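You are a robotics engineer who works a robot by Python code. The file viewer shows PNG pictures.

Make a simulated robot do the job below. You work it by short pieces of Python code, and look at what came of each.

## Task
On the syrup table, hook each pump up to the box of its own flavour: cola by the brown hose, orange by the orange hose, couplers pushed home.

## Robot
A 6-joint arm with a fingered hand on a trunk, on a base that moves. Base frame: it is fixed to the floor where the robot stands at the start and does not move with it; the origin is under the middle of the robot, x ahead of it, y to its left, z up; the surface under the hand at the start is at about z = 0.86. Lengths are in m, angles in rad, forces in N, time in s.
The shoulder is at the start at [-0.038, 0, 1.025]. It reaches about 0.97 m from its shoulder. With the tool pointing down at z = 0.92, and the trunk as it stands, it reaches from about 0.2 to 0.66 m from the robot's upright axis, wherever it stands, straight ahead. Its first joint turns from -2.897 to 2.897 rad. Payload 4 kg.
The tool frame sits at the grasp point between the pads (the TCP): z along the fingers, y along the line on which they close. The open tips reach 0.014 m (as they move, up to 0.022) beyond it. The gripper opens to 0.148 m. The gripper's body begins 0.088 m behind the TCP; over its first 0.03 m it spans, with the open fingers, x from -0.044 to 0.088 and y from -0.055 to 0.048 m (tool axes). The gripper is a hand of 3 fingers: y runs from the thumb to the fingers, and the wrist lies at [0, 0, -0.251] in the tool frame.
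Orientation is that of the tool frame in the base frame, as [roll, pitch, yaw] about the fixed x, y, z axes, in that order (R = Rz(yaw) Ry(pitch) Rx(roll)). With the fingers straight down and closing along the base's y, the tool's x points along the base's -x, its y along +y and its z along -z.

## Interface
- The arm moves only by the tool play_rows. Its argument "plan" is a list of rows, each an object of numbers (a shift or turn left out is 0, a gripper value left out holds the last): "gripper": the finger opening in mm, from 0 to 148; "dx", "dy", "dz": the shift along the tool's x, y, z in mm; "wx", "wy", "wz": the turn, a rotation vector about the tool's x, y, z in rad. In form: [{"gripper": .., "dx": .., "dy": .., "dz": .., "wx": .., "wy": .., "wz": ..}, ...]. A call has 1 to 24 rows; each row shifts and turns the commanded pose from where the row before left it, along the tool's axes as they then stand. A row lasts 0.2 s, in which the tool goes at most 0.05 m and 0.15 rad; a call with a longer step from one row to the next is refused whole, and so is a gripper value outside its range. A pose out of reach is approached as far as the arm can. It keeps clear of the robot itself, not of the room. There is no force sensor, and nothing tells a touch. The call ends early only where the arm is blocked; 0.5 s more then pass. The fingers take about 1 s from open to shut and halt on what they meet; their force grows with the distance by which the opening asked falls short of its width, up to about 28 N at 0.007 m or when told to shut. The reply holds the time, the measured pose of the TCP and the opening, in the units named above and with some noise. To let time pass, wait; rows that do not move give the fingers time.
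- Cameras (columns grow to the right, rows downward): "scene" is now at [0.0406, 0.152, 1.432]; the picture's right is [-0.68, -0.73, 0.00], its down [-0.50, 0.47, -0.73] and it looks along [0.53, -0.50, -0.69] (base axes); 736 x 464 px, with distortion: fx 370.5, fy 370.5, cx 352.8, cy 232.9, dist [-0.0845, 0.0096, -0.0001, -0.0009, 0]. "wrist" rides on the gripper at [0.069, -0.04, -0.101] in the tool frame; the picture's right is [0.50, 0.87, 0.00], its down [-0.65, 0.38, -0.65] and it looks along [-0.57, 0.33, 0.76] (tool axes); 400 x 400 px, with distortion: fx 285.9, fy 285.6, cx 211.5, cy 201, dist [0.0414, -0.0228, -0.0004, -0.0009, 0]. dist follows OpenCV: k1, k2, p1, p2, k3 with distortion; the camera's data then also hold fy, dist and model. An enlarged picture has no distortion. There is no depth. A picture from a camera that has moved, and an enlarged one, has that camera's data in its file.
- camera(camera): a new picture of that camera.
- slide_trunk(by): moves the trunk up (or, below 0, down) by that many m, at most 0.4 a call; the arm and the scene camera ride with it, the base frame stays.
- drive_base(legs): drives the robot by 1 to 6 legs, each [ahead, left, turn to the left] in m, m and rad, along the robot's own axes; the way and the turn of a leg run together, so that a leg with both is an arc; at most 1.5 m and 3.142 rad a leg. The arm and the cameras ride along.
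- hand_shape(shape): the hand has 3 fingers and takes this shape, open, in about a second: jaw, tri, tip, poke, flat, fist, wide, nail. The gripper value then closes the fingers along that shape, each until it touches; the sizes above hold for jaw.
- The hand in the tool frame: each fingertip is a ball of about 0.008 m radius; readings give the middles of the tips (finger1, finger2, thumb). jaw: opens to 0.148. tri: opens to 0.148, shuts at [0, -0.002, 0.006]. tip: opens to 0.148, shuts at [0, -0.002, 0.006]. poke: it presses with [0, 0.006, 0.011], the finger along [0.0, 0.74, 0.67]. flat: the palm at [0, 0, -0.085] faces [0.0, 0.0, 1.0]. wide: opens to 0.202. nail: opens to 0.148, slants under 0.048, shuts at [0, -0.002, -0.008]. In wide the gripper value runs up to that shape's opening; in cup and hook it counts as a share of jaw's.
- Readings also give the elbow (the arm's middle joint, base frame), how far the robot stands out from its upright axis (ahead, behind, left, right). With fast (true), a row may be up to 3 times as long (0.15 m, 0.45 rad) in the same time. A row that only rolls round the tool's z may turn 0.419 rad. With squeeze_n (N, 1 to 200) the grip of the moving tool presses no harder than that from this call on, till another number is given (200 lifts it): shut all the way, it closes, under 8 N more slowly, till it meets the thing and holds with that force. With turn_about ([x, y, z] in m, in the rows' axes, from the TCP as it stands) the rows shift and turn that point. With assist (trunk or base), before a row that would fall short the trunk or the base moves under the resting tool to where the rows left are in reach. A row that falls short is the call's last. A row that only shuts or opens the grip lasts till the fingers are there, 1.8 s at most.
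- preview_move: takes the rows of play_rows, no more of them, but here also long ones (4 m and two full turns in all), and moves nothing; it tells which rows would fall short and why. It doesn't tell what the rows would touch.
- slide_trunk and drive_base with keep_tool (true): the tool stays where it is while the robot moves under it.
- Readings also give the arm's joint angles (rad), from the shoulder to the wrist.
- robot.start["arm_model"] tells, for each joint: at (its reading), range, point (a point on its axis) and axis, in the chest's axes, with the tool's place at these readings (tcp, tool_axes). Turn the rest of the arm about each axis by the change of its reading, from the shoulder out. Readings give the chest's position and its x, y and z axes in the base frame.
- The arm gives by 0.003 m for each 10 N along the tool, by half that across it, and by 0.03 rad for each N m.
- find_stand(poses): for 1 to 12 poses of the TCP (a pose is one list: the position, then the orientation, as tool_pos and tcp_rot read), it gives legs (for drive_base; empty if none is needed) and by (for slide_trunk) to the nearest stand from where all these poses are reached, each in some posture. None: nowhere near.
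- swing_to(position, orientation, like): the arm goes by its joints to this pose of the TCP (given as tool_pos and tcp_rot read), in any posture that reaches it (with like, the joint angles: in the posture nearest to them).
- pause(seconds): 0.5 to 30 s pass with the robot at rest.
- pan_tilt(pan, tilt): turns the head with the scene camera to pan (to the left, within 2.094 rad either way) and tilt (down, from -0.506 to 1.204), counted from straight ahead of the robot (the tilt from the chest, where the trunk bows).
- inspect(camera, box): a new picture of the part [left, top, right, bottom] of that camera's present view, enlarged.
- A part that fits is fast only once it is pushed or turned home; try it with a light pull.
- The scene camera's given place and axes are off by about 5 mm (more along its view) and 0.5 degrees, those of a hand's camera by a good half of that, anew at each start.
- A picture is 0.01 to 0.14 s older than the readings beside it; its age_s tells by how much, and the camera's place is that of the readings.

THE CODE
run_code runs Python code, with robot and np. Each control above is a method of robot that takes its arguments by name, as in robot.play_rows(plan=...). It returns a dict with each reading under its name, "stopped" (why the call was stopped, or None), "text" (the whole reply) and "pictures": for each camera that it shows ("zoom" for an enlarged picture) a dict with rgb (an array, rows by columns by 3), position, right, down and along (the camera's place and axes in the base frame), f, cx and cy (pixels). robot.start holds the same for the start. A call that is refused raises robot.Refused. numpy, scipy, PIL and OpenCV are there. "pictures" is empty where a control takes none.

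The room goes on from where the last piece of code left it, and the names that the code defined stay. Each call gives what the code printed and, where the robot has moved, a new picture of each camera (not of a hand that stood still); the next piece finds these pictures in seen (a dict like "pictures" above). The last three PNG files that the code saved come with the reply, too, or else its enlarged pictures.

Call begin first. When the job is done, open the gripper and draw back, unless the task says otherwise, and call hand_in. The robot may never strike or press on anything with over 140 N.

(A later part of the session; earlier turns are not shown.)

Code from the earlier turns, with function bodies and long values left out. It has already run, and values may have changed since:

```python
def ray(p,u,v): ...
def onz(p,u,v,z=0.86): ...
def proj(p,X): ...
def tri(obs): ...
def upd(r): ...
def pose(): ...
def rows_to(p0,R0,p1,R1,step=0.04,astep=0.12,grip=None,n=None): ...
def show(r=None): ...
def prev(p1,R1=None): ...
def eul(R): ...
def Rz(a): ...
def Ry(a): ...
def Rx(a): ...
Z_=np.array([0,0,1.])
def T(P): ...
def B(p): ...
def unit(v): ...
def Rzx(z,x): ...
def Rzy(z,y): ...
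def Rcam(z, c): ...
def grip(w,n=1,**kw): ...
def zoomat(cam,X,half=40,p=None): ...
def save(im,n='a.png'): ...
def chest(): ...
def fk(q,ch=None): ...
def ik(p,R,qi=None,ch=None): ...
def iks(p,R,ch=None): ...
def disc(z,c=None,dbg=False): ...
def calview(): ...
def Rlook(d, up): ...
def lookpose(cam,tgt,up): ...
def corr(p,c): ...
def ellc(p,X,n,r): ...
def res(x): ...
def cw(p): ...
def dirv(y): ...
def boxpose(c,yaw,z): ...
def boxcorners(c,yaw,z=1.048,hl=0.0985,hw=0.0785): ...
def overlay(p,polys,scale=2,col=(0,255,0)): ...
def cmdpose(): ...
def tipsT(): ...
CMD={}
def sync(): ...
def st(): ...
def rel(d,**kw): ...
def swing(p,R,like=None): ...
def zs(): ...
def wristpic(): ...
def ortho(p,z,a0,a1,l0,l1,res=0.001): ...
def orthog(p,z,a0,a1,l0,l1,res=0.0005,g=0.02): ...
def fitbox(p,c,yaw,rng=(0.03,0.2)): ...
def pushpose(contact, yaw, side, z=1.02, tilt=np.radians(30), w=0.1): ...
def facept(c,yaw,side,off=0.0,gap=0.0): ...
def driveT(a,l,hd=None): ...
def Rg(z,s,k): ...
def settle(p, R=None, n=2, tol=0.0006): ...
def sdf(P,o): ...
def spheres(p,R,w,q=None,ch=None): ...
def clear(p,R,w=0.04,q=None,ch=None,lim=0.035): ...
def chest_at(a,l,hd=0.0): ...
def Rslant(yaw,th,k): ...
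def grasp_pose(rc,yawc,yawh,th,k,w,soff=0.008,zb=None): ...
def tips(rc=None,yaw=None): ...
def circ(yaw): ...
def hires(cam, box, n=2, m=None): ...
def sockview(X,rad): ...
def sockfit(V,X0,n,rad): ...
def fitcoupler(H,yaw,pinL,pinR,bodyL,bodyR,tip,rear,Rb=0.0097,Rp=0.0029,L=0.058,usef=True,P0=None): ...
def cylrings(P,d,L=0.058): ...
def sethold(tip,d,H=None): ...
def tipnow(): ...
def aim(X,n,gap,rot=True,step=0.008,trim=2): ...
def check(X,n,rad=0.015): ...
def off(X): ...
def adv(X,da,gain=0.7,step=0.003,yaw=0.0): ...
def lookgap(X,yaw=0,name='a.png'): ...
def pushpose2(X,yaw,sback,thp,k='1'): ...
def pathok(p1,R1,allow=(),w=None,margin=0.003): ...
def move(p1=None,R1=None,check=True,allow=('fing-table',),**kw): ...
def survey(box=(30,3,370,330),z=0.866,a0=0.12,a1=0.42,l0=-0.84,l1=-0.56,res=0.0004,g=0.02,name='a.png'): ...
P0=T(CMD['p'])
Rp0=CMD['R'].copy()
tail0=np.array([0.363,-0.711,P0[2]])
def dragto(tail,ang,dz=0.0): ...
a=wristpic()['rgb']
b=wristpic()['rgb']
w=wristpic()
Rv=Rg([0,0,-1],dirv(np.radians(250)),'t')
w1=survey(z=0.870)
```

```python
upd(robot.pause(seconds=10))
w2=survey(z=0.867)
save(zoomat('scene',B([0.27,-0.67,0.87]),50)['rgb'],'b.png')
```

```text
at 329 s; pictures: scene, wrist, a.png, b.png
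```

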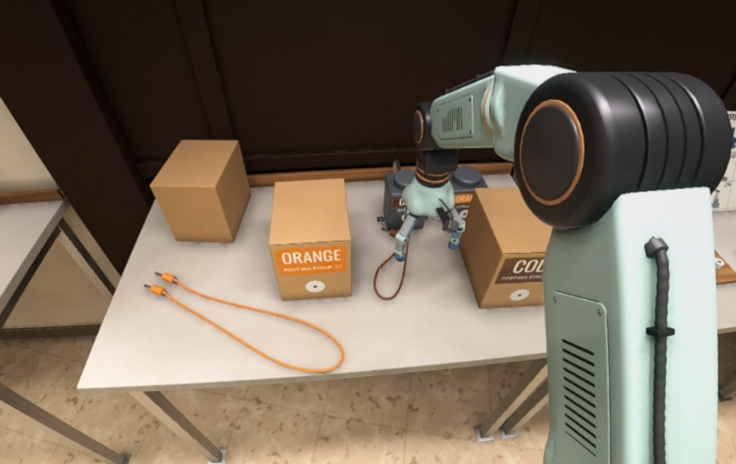

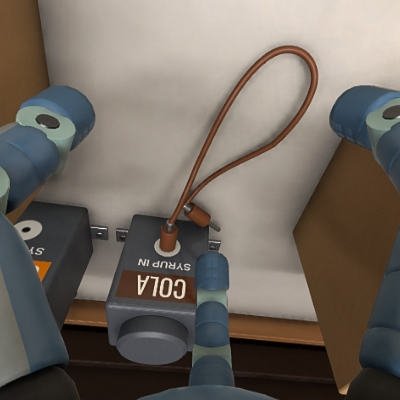

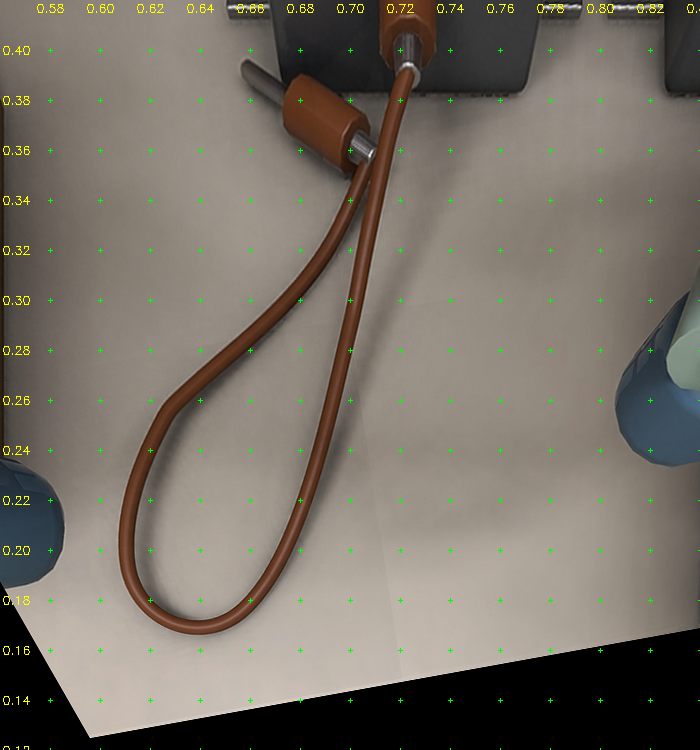

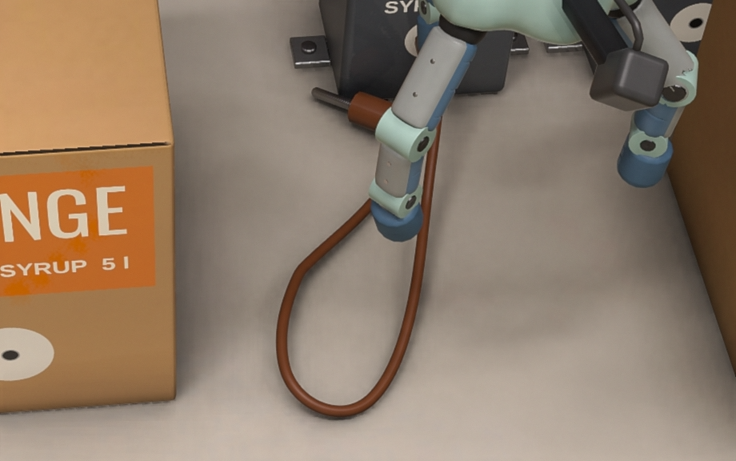

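```python
def pose_rb(ball,yaw,th,w,k='1',zb=0.8688):
    # pose with the right lower ball at 'ball'
    R=Rslant(yaw,th,k);d=dirv(yaw);e=np.cross(Z_,d);zv=d*np.sin(th)-Z_*np.cos(th);sv=d*np.cos(th)+Z_*np.sin(th);r=w/2+0.008
    return B(np.r_[ball,zb]+0.866*r*e-0.006*zv+0.5*r*sv),R
q=np.array([0,0.8,0,1.9,0.3,-0.5,0.8])
for ball,yaw,t_,w_ in (([0.27,-0.675],10,45,0.046),([0.275,-0.655],18,45,0.04),([0.33,-0.655],20,48,0.034),([0.385,-0.657],20,55,0.032)):
    p,R=pose_rb(ball,np.radians(yaw),np.radians(t_),w_);q,e=ik(p,R,q);print(T(p),np.round(q,2),round(e,4),clear(p,R,w_,q))
for base in ([-0.35,-0.60],[-0.35,-0.85]):
  ch=chest_at(*base);print(base)
  for k in '1t':
    for ball,yaw,t_,w_ in (([0.27,-0.675],0,45,0.046),([0.385,-0.657],0,55,0.032),([0.385,-0.657],20,55,0.032),([0.08,-0.94],0,55,0.02)):
        p,R=pose_rb(ball,np.radians(yaw),np.radians(t_),w_,k);print(k,ball,yaw,[np.round(x,2).tolist() for x in iks(p,R,ch)],clear(p,R,w_,lim=0.02))
```

```text
[ 0.272  -0.6474  0.884 ] [-0.08  0.77  0.    1.92 -0.13 -0.43  1.1 ] 0.0 ['fing-table -0', 'cam-orange -0']
[ 0.2729 -0.6302  0.8829] [-0.07  0.78  0.    1.9  -0.39 -0.43  1.24] 0.0 ['fing-orange 33', 'fing-table -0', 'cam-orange -8']
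[ 0.3263 -0.6333  0.8821] [-0.04  0.87  0.    1.72 -0.58 -0.41  1.38] 0.0 ['fing-table -0', 'cam-orange -1']
[ 0.3797 -0.6368  0.8821] [-0.02  0.97  0.    1.55 -0.59 -0.48  1.39] 0.0 ['fing-cpump 0', 'fing-table -0', 'cam-orange 7']
[-0.35, -0.6]
1 [0.27, -0.675] 0 [[0.1, 0.77, 0.0, 1.92, -0.19, -0.44, 1.15]] ['fing-table -0', 'cam-orange -9']
1 [0.385, -0.657] 0 [[0.06, 0.97, 0.0, 1.58, -0.13, -0.45, 1.13]] ['fing-cpump 4', 'fing-table -0', 'cam-orange -21', 'wrist-orange 19']
1 [0.385, -0.657] 20 [[0.19, 0.99, 0.0, 1.51, -0.95, -0.56, 1.61], [0.19, 0.99, 0.0, 1.51, 2.19, 0.56, -1.54]] ['fing-cpump 0', 'fing-table -0', 'cam-orange 7']
1 [0.08, -0.94] 0 [[0.91, 0.85, 0.0, 2.1, -1.02, -0.94, 1.24], [0.91, 0.85, 0.0, 2.1, 2.12, 0.94, -1.9]] ['fing-cola 16', 'fing-table -0']
t [0.27, -0.675] 0 [] ['fing-table -0']
t [0.385, -0.657] 0 [] ['fing-cpump 4', 'fing-table -0', 'wrist-orange 19']
t [0.385, -0.657] 20 [[0.19, 0.99, 0.0, 1.51, -0.95, -0.56, -2.58], [0.19, 0.99, 0.0, 1.51, 2.19, 0.56, 0.56]] ['fing-cpump 0', 'fing-table -0', 'cam-cpump 18']
t [0.08, -0.94] 0 [[0.91, 0.85, 0.0, 2.1, -1.02, -0.94, -2.95], [0.91, 0.85, 0.0, 2.1, 2.12, 0.94, 0.19]] ['fing-cola 16', 'fing-table -0']
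[-0.35, -0.85]
1 [0.27, -0.675] 0 [[-0.41, 0.83, 0.0, 1.78, -2.32, 0.43, -2.6], [-0.41, 0.83, 0.0, 1.78, 0.82, -0.43, 0.54]] ['fing-table -0', 'cam-orange -9']
1 [0.385, -0.657] 0 [[-0.37, 1.04, 0.0, 1.4, -2.34, 0.45, -2.66], [-0.37, 1.04, 0.0, 1.4, 0.81, -0.45, 0.48]] ['fing-cpump 4', 'fing-table -0', 'cam-orange -21', 'wrist-orange 19']
1 [0.385, -0.657] 20 [[-0.25, 1.0, 0.0, 1.48, -0.18, -0.39, 1.14]] ['fing-cpump 0', 'fing-table -0', 'cam-orange 7']
1 [0.08, -0.94] 0 [[0.29, 0.8, 0.0, 2.55, -0.27, -1.25, 0.98]] ['fing-cola 16', 'fing-table -0']
t [0.27, -0.675] 0 [[-0.41, 0.83, 0.0, 1.78, -2.32, 0.43, -0.5], [-0.41, 0.83, 0.0, 1.78, 0.82, -0.43, 2.64]] ['fing-table -0']
t [0.385, -0.657] 0 [[-0.37, 1.04, 0.0, 1.4, -2.34, 0.45, -0.57], [-0.37, 1.04, 0.0, 1.4, 0.81, -0.45, 2.57]] ['fing-cpump 4', 'fing-table -0', 'wrist-orange 19']
t [0.385, -0.657] 20 [] ['fing-cpump 0', 'fing-table -0', 'cam-cpump 18']
t [0.08, -0.94] 0 [] ['fing-cola 16', 'fing-table -0']
at 329 s; pictures: none, as the robot has not moved
```

```python
move(B([0.18,-0.70,1.20]),grip=60)
driveT(-0.36,-0.46)
upd(robot.pan_tilt(pan=-0.55,tilt=0.75))
q=np.array([0.4,0.8,0,1.9,-0.8,-0.5,-2.6])
for ball,yaw,t_,w_,zb in (([0.25,-0.68],0,45,0.046,1.2),([0.27,-0.675],0,45,0.046,1.0),([0.27,-0.675],0,45,0.046,.8688),([0.275,-0.655],0,45,0.04,.8688),([0.33,-0.655],0,48,0.034,.8688),([0.385,-0.657],5,55,0.032,.8688),([0.2,-0.67],0,55,0.02,.91),([0.06,-0.75],0,55,0.02,.91),([0.06,-0.94],0,55,0.02,.91),([0.10,-0.94],-3,70,0.02,.91)):
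    p,R=pose_rb(ball,np.radians(yaw),np.radians(t_),w_,'t',zb);q,e=ik(p,R,q);print(T(p),np.round(q,2),round(e,4),clear(p,R,w_,q))
```

```text
t 330.3 T [ 0.1776 -0.7011  1.1996] err mm [-2.4 -1.1 -0.4] rerr [-0.005 -0.001 -0.002] w 0.0596 q [-0.03  0.36  0.    1.31 -0.01  1.38 -1.18]
None [-0.3587 -0.4619  0.    ] 0.01200000000000001
[ 0.2567 -0.6532  1.2152] [ 0.43  0.25  0.    1.65 -2.44 -0.51 -0.91] 0.0 []
[ 0.2767 -0.6482  1.0152] [ 0.39  0.56  0.    1.8  -1.38 -0.3  -2.02] 0.0 ['fing-orange 33']
[ 0.2767 -0.6482  0.884 ] [ 0.38  0.83  0.    1.76 -0.78 -0.41 -2.65] 0.0 ['fing-orange 33', 'fing-table -0']
[ 0.2807 -0.6308  0.8829] [ 0.35  0.83  0.    1.77 -0.71 -0.4  -2.69] 0.0 ['fing-orange 17', 'fing-table -0', 'body-orange 23']
[ 0.3339 -0.6333  0.8821] [ 0.32  0.92  0.    1.59 -0.76 -0.37 -2.61] 0.0 ['fing-orange 21', 'fing-table -0', 'body-orange 26', 'wrist-orange 24', 'fore-orange 29']
[ 0.3851 -0.6361  0.8821] [ 0.34  1.04  0.    1.4  -0.89 -0.46 -2.53] 0.0 ['fing-orange 29', 'fing-cpump 3', 'fing-table -0', 'fore-orange 34']
[ 0.2002 -0.6544  0.9208] [ 0.48  0.72  0.    2.1  -0.61 -0.77 -2.93] 0.0 []
[ 0.0602 -0.7344  0.9208] [ 0.87  0.69  0.    2.29 -0.94 -0.95 -3.  ] 0.0 []
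[ 0.0602 -0.9244  0.9208] [ 1.11  0.88  0.    1.74 -1.45 -0.89 -2.53] 0.0 []
[ 0.0983 -0.9243  0.9205] [ 1.08  1.    0.    1.71 -1.16 -1.11 -2.73] 0.0 ['fing-cola 2']
at 335 s; pictures: scene, wrist
```

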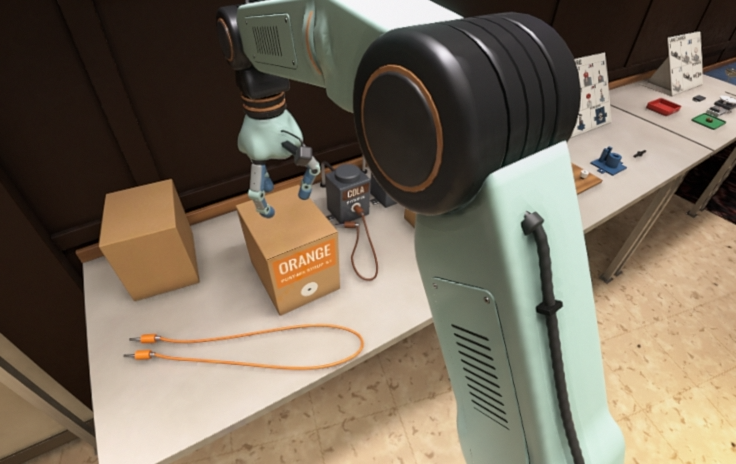

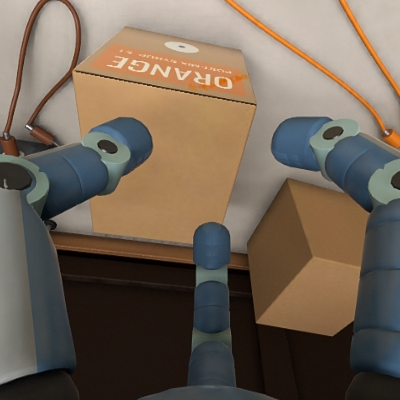

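```python
t45=np.radians(45)
p,R=pose_rb([0.25,-0.68],0,t45,0.046,'t',1.19);q,e=ik(p,R,[0.43,0.25,0,1.65,-2.44,-0.51,-0.91])
swing(p,R,like=q)
grip(46,squeeze_n=6)
p,R=pose_rb([0.265,-0.675],0,t45,0.046,'t',1.0);move(p,R,step=0.02)
p,R=pose_rb([0.268,-0.675],0,t45,0.046,'t',0.905);move(p,R,step=0.02);print(tipsT())
w=wristpic();save(orthog(w,0.866,0.20,0.42,-0.76,-0.56,0.0003,0.02),'a.png')
save(zoomat('scene',B([0.3,-0.67,0.88]),50)['rgb'],'b.png')
```

```text
t 337.8 T [ 0.257  -0.653   1.2061] err mm [0.3 0.2 0.9] rerr [ 0.005 -0.001  0.001] w 0.0603 q [ 0.43  0.26  0.    1.67 -2.41 -0.49 -0.95]
t 341.4 T [ 0.2727 -0.6473  1.0158] err mm [1.  0.9 0.6] rerr [ 0.005 -0.    -0.001] w 0.0444 q [ 0.39  0.56  0.    1.82 -1.36 -0.3  -2.04]
t 342.8 T [ 0.2746 -0.6487  0.9206] err mm [-0.1 -0.6  0.4] rerr [ 0.005 -0.001 -0.002] w 0.0444 q [ 0.39  0.75  0.    1.79 -0.89 -0.38 -2.53]
[[ 0.2685 -0.6755  0.905 ]
 [ 0.2686 -0.6216  0.9063]
 [ 0.3007 -0.6489  0.9387]]
at 343 s; pictures: scene, wrist, a.png, b.png
```

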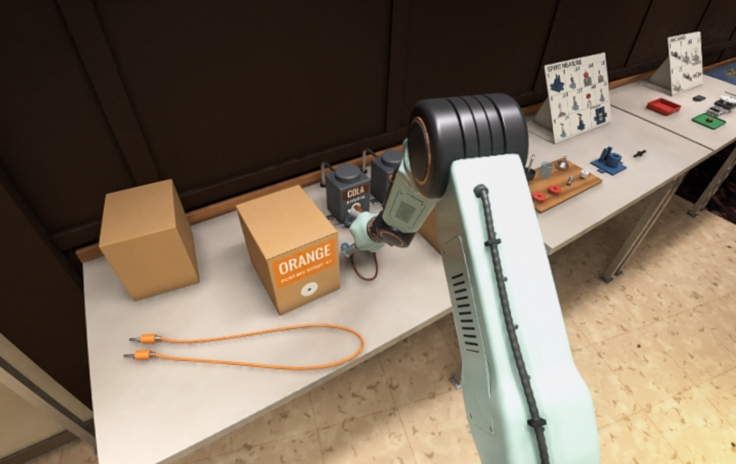

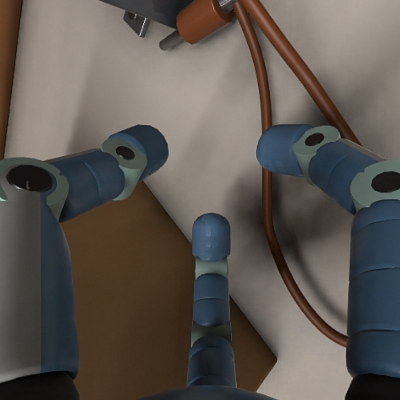

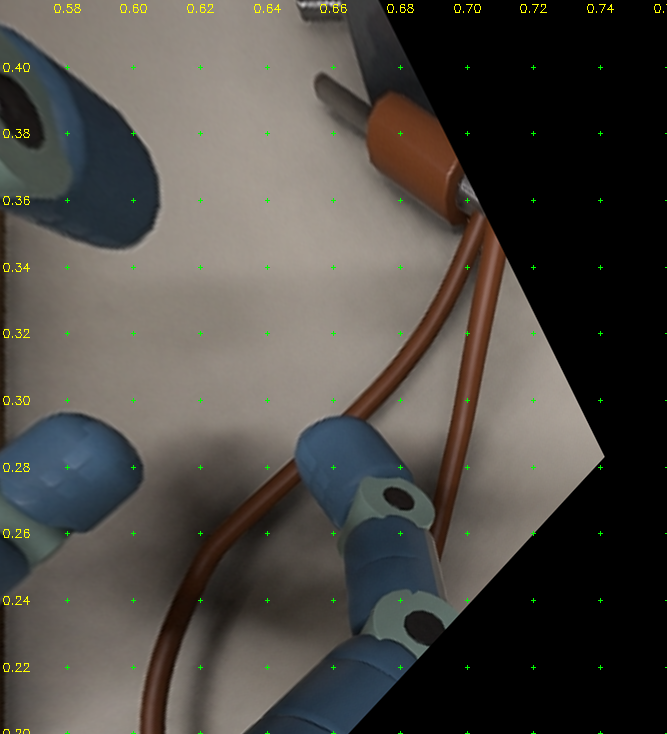

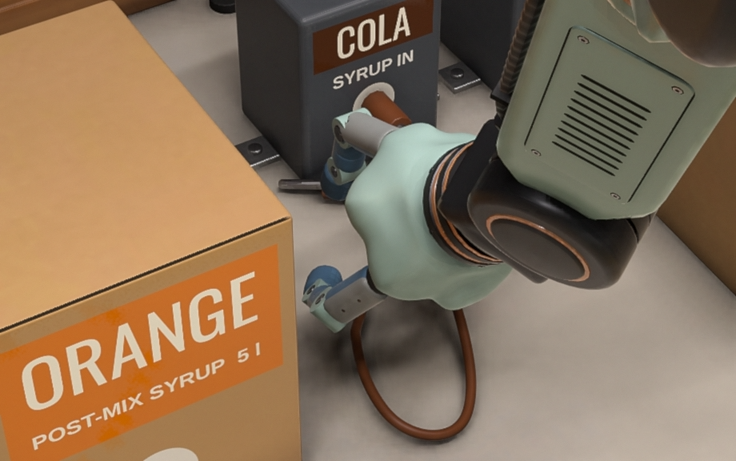

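```python
p,R=pose_rb([0.281,-0.680],0,t45,0.046,'t',0.89);move(p,R,step=0.01)
p,R=pose_rb([0.281,-0.680],0,t45,0.046,'t',0.8695);move(p,R,step=0.006);print(tipsT())
ims=[wristpic()['rgb']]
p,R=pose_rb([0.295,-0.665],0,t45,0.046,'t',0.8695);move(p,R,step=0.005);ims.append(wristpic()['rgb'])
p,R=pose_rb([0.31,-0.655],0,t45,0.046,'t',0.8695);move(p,R,step=0.005);ims.append(wristpic()['rgb'])
save(np.hstack(ims),'b.png')
w=wristpic();save(orthog(w,0.870,0.24,0.44,-0.76,-0.56,0.0003,0.02),'a.png')
```

```text
t 343.9 T [ 0.2884 -0.6532  0.9056] err mm [ 0.6 -0.   0.4] rerr [ 0.007  0.003 -0.   ] w 0.0444 q [ 0.38  0.8   0.    1.73 -0.91 -0.37 -2.51]
t 345.3 T [ 0.2883 -0.6522  0.884 ] err mm [ 0.6  0.9 -0.7] rerr [ 0.    -0.     0.003] w 0.044 q [ 0.38  0.85  0.    1.72 -0.84 -0.39 -2.58]
[[ 0.2841 -0.679   0.8712]
 [ 0.2822 -0.6252  0.8696]
 [ 0.3145 -0.6522  0.9021]]
t 346.7 T [ 0.3006 -0.6377  0.8851] err mm [-1.1  0.5  0.4] rerr [-0.001  0.003 -0.   ] w 0.0458 q [ 0.35  0.86  0.    1.69 -0.82 -0.36 -2.58]
t 347.8 T [ 0.3177 -0.6279  0.8855] err mm [1.  0.3 0.8] rerr [ 0.001  0.003 -0.   ] w 0.0449 q [ 0.32  0.88  0.    1.64 -0.83 -0.33 -2.54]
at 348 s; pictures: scene, wrist, b.png, a.png
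```

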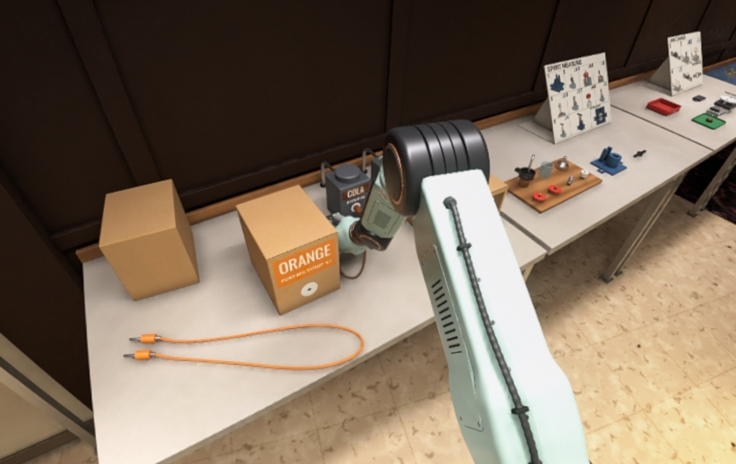

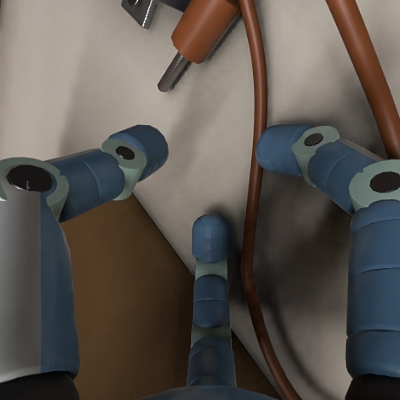

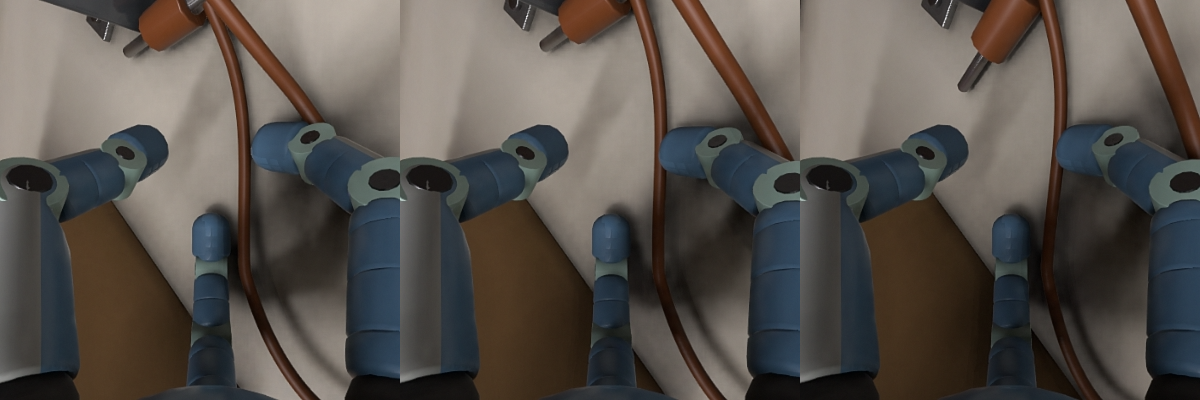

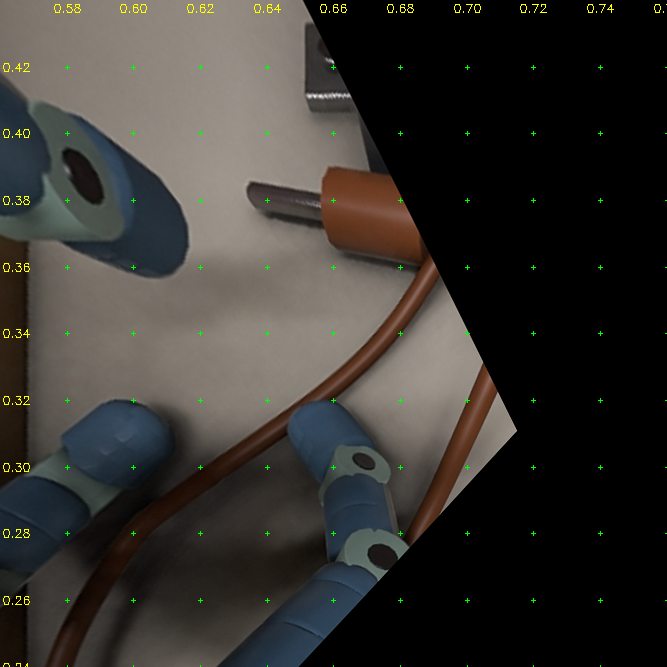

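```python
ims=[]
for ball,w_ in (([0.33,-0.653],0.046),([0.345,-0.652],0.046),([0.357,-0.652],0.046)):
    p,R=pose_rb(ball,0,t45,w_,'t',0.8695);move(p,R,step=0.004);ims.append(wristpic()['rgb'])
save(np.hstack(ims),'b.png');print(tipsT())
w=wristpic();save(orthog(w,0.870,0.26,0.46,-0.74,-0.54,0.0003,0.02),'a.png')
```

```text
t 349.6 T [ 0.3366 -0.6262  0.8851] err mm [-0.1 -0.1  0.4] rerr [ 0.001  0.003 -0.   ] w 0.045 q [ 0.3   0.91  0.    1.56 -0.92 -0.29 -2.44]
t 350.7 T [ 0.3521 -0.6249  0.8844] err mm [ 0.4  0.3 -0.3] rerr [ 0.001  0.003 -0.   ] w 0.0453 q [ 0.3   0.93  0.    1.5  -1.   -0.26 -2.34]
t 352.1 T [ 0.3639 -0.6246  0.8853] err mm [0.2 0.5 0.6] rerr [ 0.001  0.003 -0.   ] w 0.0464 q [ 0.29  0.96  0.    1.44 -1.11 -0.24 -2.23]
[[ 0.3561 -0.6517  0.8705]
 [ 0.3564 -0.598   0.8711]
 [ 0.3901 -0.6247  0.9033]]
at 352 s; pictures: scene, wrist, b.png, a.png
```

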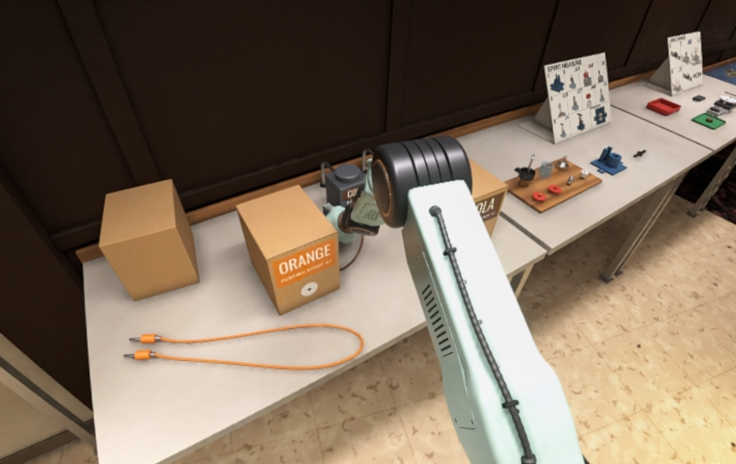

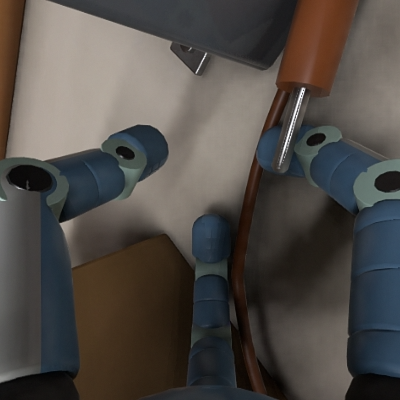

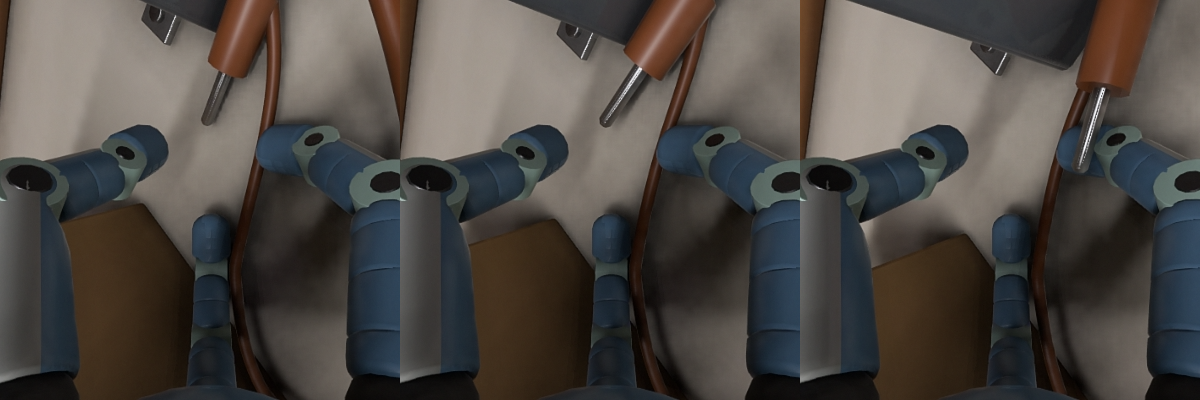

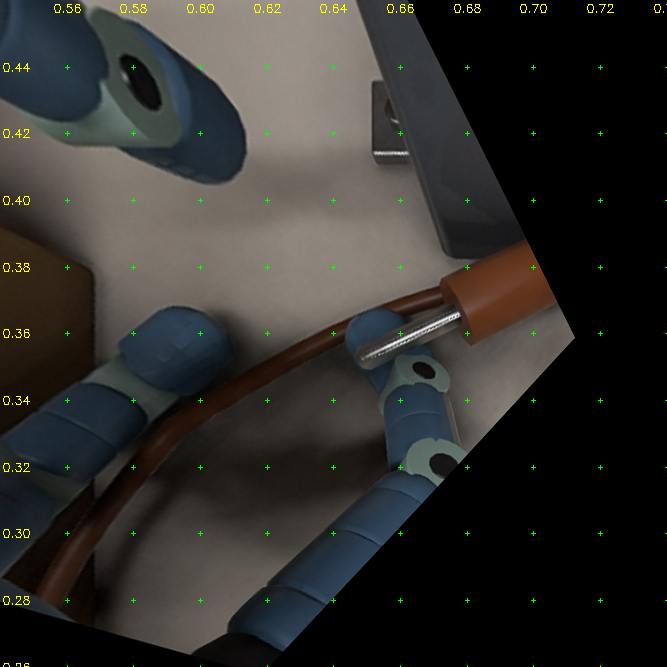

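```python
ims=[]
for ball,w_ in (([0.33,-0.653],0.046),([0.295,-0.665],0.046),([0.281,-0.678],0.046)):
    p,R=pose_rb(ball,0,t45,w_,'t',0.8695);move(p,R,step=0.005);ims.append(wristpic()['rgb'])
save(np.hstack(ims),'b.png')
p,R=pose_rb([0.275,-0.678],0,t45,0.046,'t',0.93);move(p,R,step=0.01)
p,R=pose_rb([0.30,-0.72],0,t45,0.046,'t',1.03);move(p,R,step=0.02,grip=120)
w=wristpic();save(orthog(w,0.868,0.14,0.44,-0.80,-0.54,0.0004,0.02),'a.png')
save(zoomat('scene',B([0.3,-0.67,0.88]),45)['rgb'],'c.png')
```

```text
t 353.6 T [ 0.3377 -0.6264  0.8847] err mm [ 1.  -0.3 -0. ] rerr [ 0.002 -0.     0.002] w 0.0454 q [ 0.31  0.91  0.    1.56 -0.92 -0.29 -2.44]
t 355.8 T [ 0.3033 -0.6375  0.8854] err mm [1.6 0.6 0.7] rerr [ 0.002 -0.     0.004] w 0.0456 q [ 0.35  0.86  0.    1.68 -0.82 -0.36 -2.58]
t 357.0 T [ 0.289  -0.6514  0.8865] err mm [ 1.3 -0.3  1.8] rerr [ 0.002 -0.     0.004] w 0.0454 q [ 0.38  0.85  0.    1.72 -0.84 -0.39 -2.59]
t 358.8 T [ 0.2814 -0.6508  0.9445] err mm [-0.3  0.3 -0.7] rerr [ 0.002 -0.     0.002] w 0.0458 q [ 0.39  0.71  0.    1.77 -1.03 -0.34 -2.39]
t 360.5 T [ 0.3068 -0.6941  1.0454] err mm [ 0.  -1.   0.2] rerr [0.001 0.004 0.004] w 0.1175 q [ 0.45  0.61  0.    1.59 -1.88 -0.35 -1.54]
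at 360 s; pictures: scene, wrist, b.png, a.png, c.png
```

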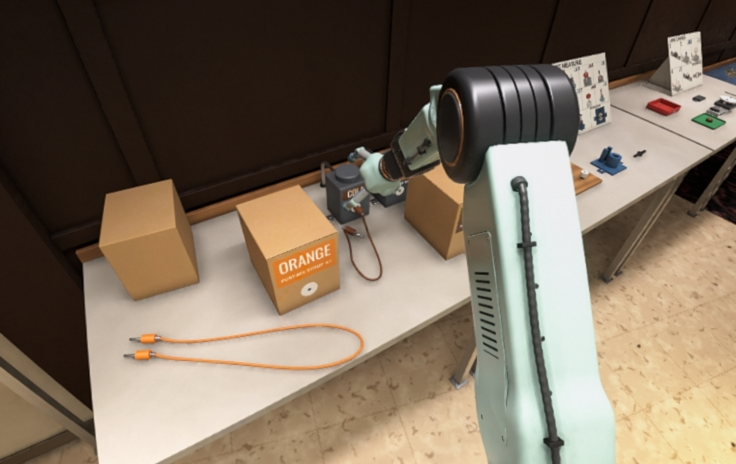

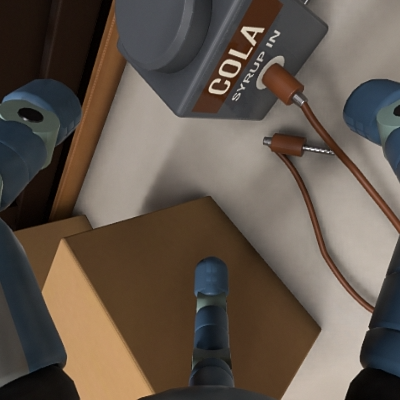

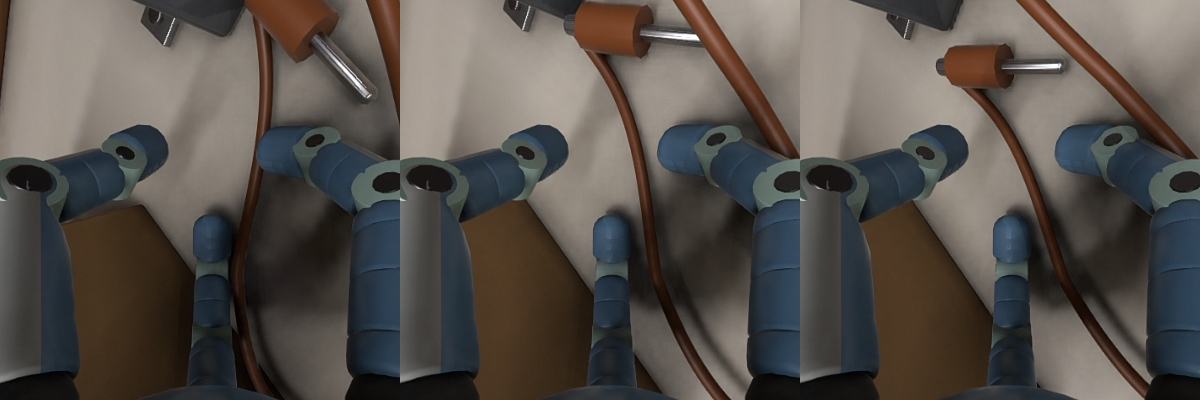

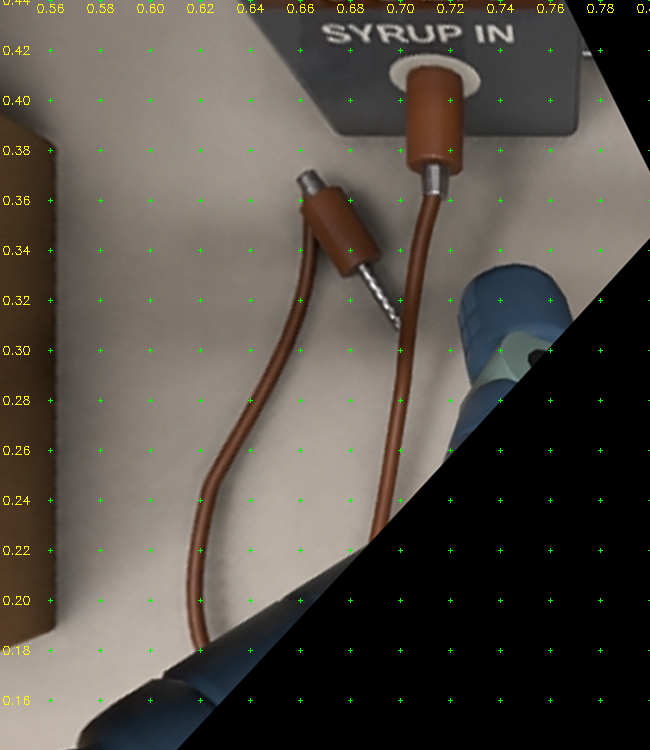

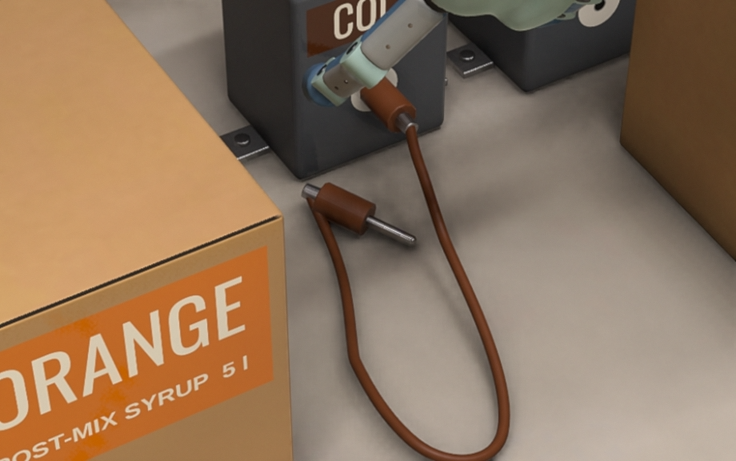

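```python
move(B([0.24,-0.68,1.19]),step=0.03)
Rv=Rg([0,0,-1],dirv(np.radians(75)),'t')
q,e=ik(B([0.22,-0.66,1.19]),Rv,[0.3,0.4,0,1.3,0,1.4,1.5]);print(q,e)
grip(100)
swing(B([0.22,-0.66,1.19]),Rv,like=q)
move(B([0.30,-0.67,1.10]),Rv)
w1=wristpic()
move(B([0.26,-0.66,0.98]),Rv,grip=70,step=0.02)
w2=wristpic()
save(np.hstack([orthog(x,0.868,0.12,0.40,-0.76,-0.54,0.0004,0.02) for x in (w1,w2)]),'a.png')
save(zoomat('scene',B([0.27,-0.66,0.88]),45)['rgb'],'c.png')
```

```text
t 362.2 T [ 0.2394 -0.6791  1.1896] err mm [-0.6  0.9 -0.4] rerr [ 0.002  0.001 -0.001] w 0.1175 q [ 0.5   0.27  0.    1.71 -2.29 -0.5  -1.11]
[0.3481 0.6467 0.     0.8613 0.0312 1.5478 1.4948] 7.527512864438658e-13
t 367.3 T [ 0.2202 -0.6598  1.1898] err mm [ 0.2  0.2 -0.2] rerr [-0.003 -0.     0.001] w 0.0993 q [0.35 0.64 0.   0.87 0.03 1.54 1.5 ]
IK fail 5 5 [0.32 1.11 0.   0.21 0.03 1.72 1.53] 0.004747884136952132
Traceback (most recent call last):
  File "code72", line 6, in <module>
    move(B([0.30,-0.67,1.10]),Rv)
    ~~~~^^^^^^^^^^^^^^^^^^^^^^^^^
  File "code58", line 17, in move
    if check and not pathok(np.array(p1,float),R1,allow,kw.get('grip')): raise RuntimeError('path refused')
                                                                         ^^^^^^^^^^^^^^^^^^^^^^^^^^^^^^^^^^
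RuntimeError: path refused
at 367 s; pictures: scene, wrist
```

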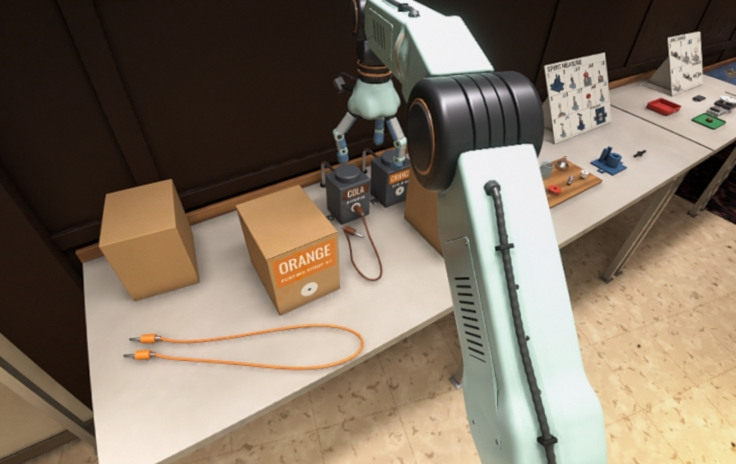

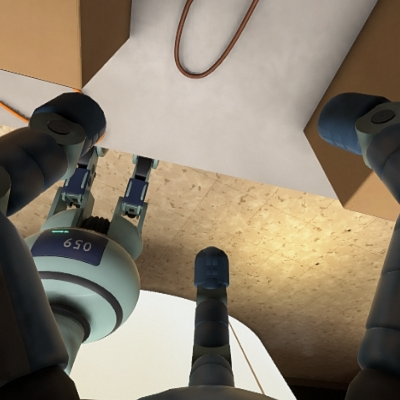

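```python
move(B([0.27,-0.67,1.02]),Rv,grip=70,step=0.03)
w1=wristpic()
move(B([0.255,-0.65,0.94]),Rv,grip=40,step=0.02)
w2=wristpic()
save(np.hstack([orthog(x,0.868,0.12,0.36,-0.76,-0.54,0.0004,0.02) for x in (w1,w2)]),'a.png')
save(zoomat('scene',B([0.27,-0.66,0.88]),45)['rgb'],'c.png')
```

```text
t 369.0 T [ 0.2695 -0.6715  1.0203] err mm [-0.5 -1.5  0.3] rerr [-0.003 -0.     0.001] w 0.0705 q [0.33 0.9  0.   0.87 0.03 1.28 1.51]
t 370.4 T [ 0.2557 -0.649   0.9394] err mm [ 0.7  1.  -0.6] rerr [-0.003 -0.001  0.001] w 0.0382 q [0.3  0.91 0.   1.09 0.03 1.05 1.53]
at 370 s; pictures: scene, wrist, a.png, c.png
```

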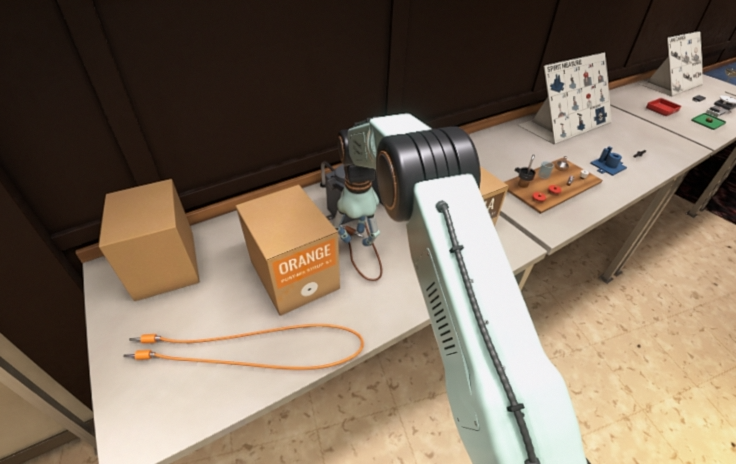

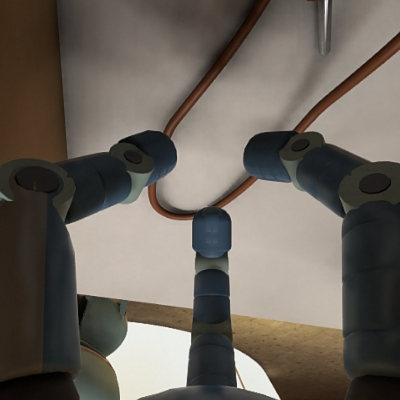

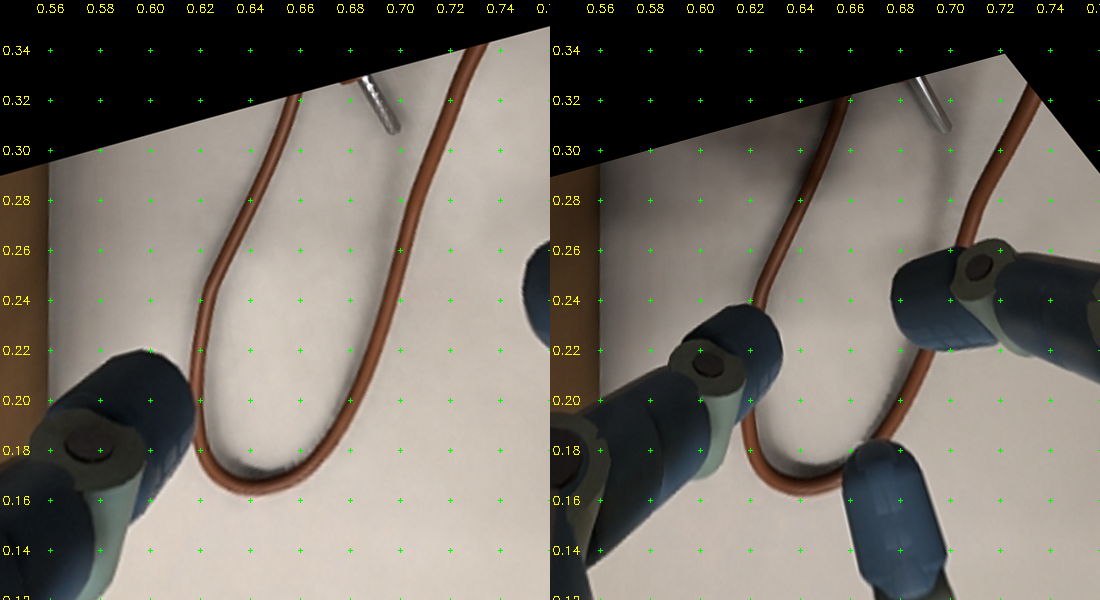

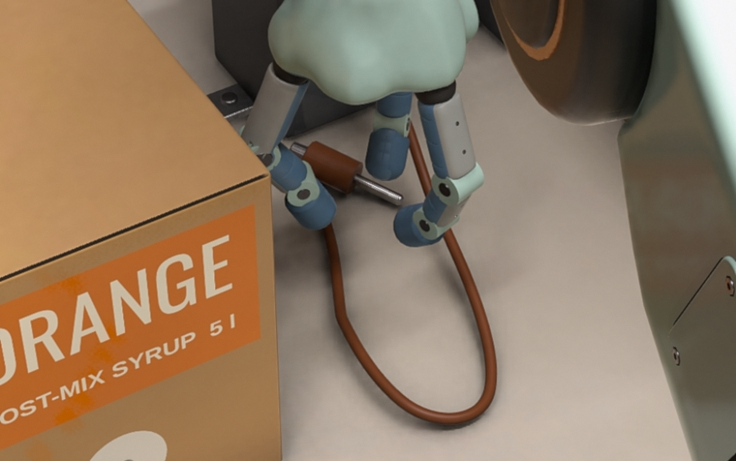

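```python
pc=np.array([0.246,-0.6255,0])+dirv(np.radians(255))*0.004
grip(30,squeeze_n=5)
move(B(pc+[0,0,0.89]),Rv,step=0.012);settle(B(pc+[0,0,0.89]))
rel([0,0,-0.0145],step=0.005);print(tipsT())
a=zoomat('wrist',pose()[0],110)['rgb']
grip(0,squeeze_n=5);upd(robot.pause(seconds=0.8));st();tips()
rel([0,-0.004,0.006],step=0.003);tips()
b=zoomat('wrist',pose()[0],110)['rgb']
save(np.hstack([a,b]))
save(zoomat('scene',B([0.27,-0.66,0.88]),45)['rgb'],'c.png')
```

```text
t 372.9 T [ 0.2465 -0.6292  0.8902] err mm [1.5 0.2 0.2] rerr [-0.003 -0.001  0.001] w 0.03 q [0.27 0.94 0.   1.18 0.03 0.93 1.55]
t 373.9 T [ 0.2465 -0.6288  0.8877] err mm [ 2.   1.3 -0.6] rerr [-0.003 -0.     0.001] w 0.03 q [0.27 0.95 0.   1.18 0.03 0.92 1.55]
t 374.8 T [ 0.2461 -0.6301  0.8754] err mm [ 1.6 -0.1  1.6] rerr [-0.003 -0.001  0.001] w 0.0301 q [0.27 0.97 0.   1.18 0.03 0.9  1.55]
[[ 0.2623 -0.6456  0.8694]
 [ 0.2245 -0.6359  0.8687]
 [ 0.2526 -0.608   0.8695]]
t 376.4 T [ 0.2453 -0.6304  0.876 ] err mm [ 0.8 -0.4  2.2] rerr [-0.003 -0.004  0.001] w 0.0017 q [0.27 0.96 0.   1.18 0.03 0.9  1.56]
 tool mm [[10.1, 8.4, 7.1], [-10.5, 7.0, 6.8], [0.1, -11.7, 6.9]] w 0.0017
t 377.3 T [ 0.2452 -0.6347  0.8811] err mm [ 0.7 -0.7  1.3] rerr [-0.006  0.    -0.   ] w 0.001 q [0.28 0.96 0.   1.18 0.03 0.92 1.55]
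 tool mm [[9.6, 7.3, 6.9], [-10.5, 7.0, 6.8], [0.1, -11.7, 6.9]] w 0.001
at 377 s; pictures: scene, wrist, a.png, c.png
```

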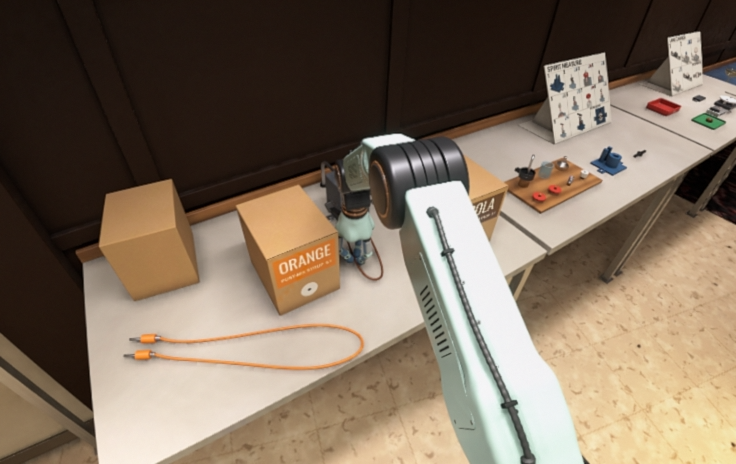

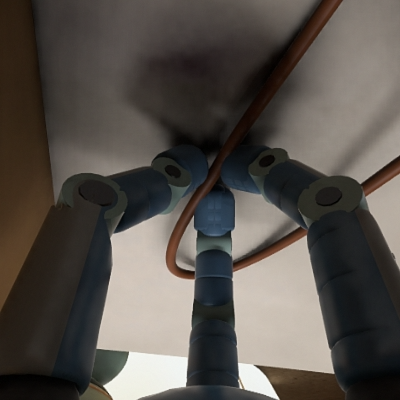

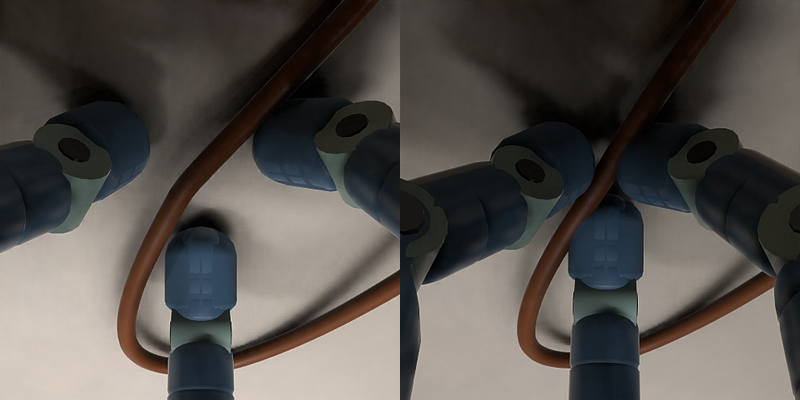

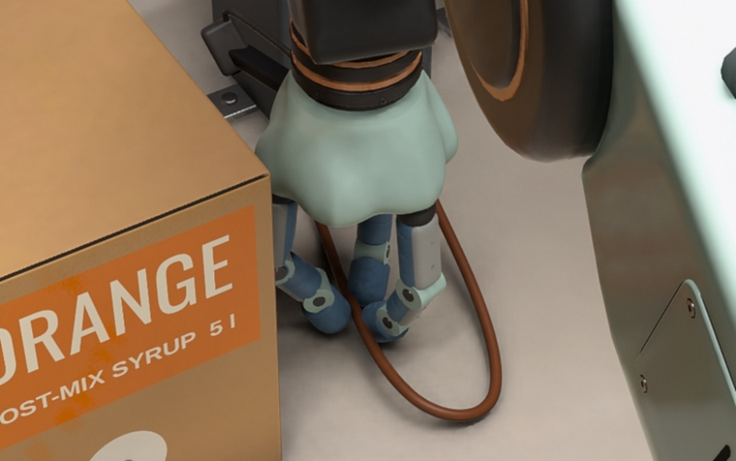

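```python
Rp0=CMD['R'].copy();ims=[]
WP=[([0.19,-0.70],35),([0.125,-0.725],85),([0.07,-0.76],140),([0.052,-0.785],190)]
for xy,an in WP:
    move(B([*xy,0.886]),Rz(np.radians(an))@Rp0,step=0.012,astep=0.1);tips()
    ims.append(robot.inspect(camera='scene',box=[290,170,530,360])['pictures']['zoom']['rgb'])
save(np.vstack([np.hstack(ims[:2]),np.hstack(ims[2:])]))
```

```text
t 379.8 T [ 0.1899 -0.7002  0.8867] err mm [-0.1 -0.2  0.7] rerr [ 0.    -0.002  0.001] w 0.0011 q [0.41 0.88 0.   1.34 0.05 0.84 0.78]
 tool mm [[9.6, 7.3, 6.9], [-9.1, 8.2, 7.3], [0.1, -11.7, 6.9]] w 0.0011
t 382.2 T [ 0.1251 -0.7249  0.8857] err mm [ 0.1  0.1 -0.3] rerr [-0.001  0.001  0.005] w 0.0011 q [ 0.5   0.78  0.    1.57  0.06  0.71 -0.19]
 tool mm [[9.6, 7.3, 6.9], [-9.1, 9.2, 7.0], [0.1, -11.7, 6.9]] w 0.0011
t 384.8 T [ 0.0713 -0.7595  0.8871] err mm [1.3 0.5 1.1] rerr [-0.002  0.001 -0.002] w 0.001 q [ 0.6   0.73  0.    1.7   0.09  0.65 -1.27]
 tool mm [[9.8, 7.2, 6.8], [-9.1, 9.2, 7.0], [0.1, -11.7, 6.9]] w 0.001
t 387.1 T [ 0.0524 -0.7858  0.8862] err mm [ 0.4 -0.8  0.2] rerr [-0.001 -0.002 -0.   ] w 0.001 q [ 0.66  0.73  0.    1.7   0.09  0.64 -2.2 ]
 tool mm [[9.8, 7.2, 6.8], [-8.9, 7.3, 7.3], [0.5, -10.2, 6.6]] w 0.001
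at 387 s; pictures: scene, wrist, a.png
```

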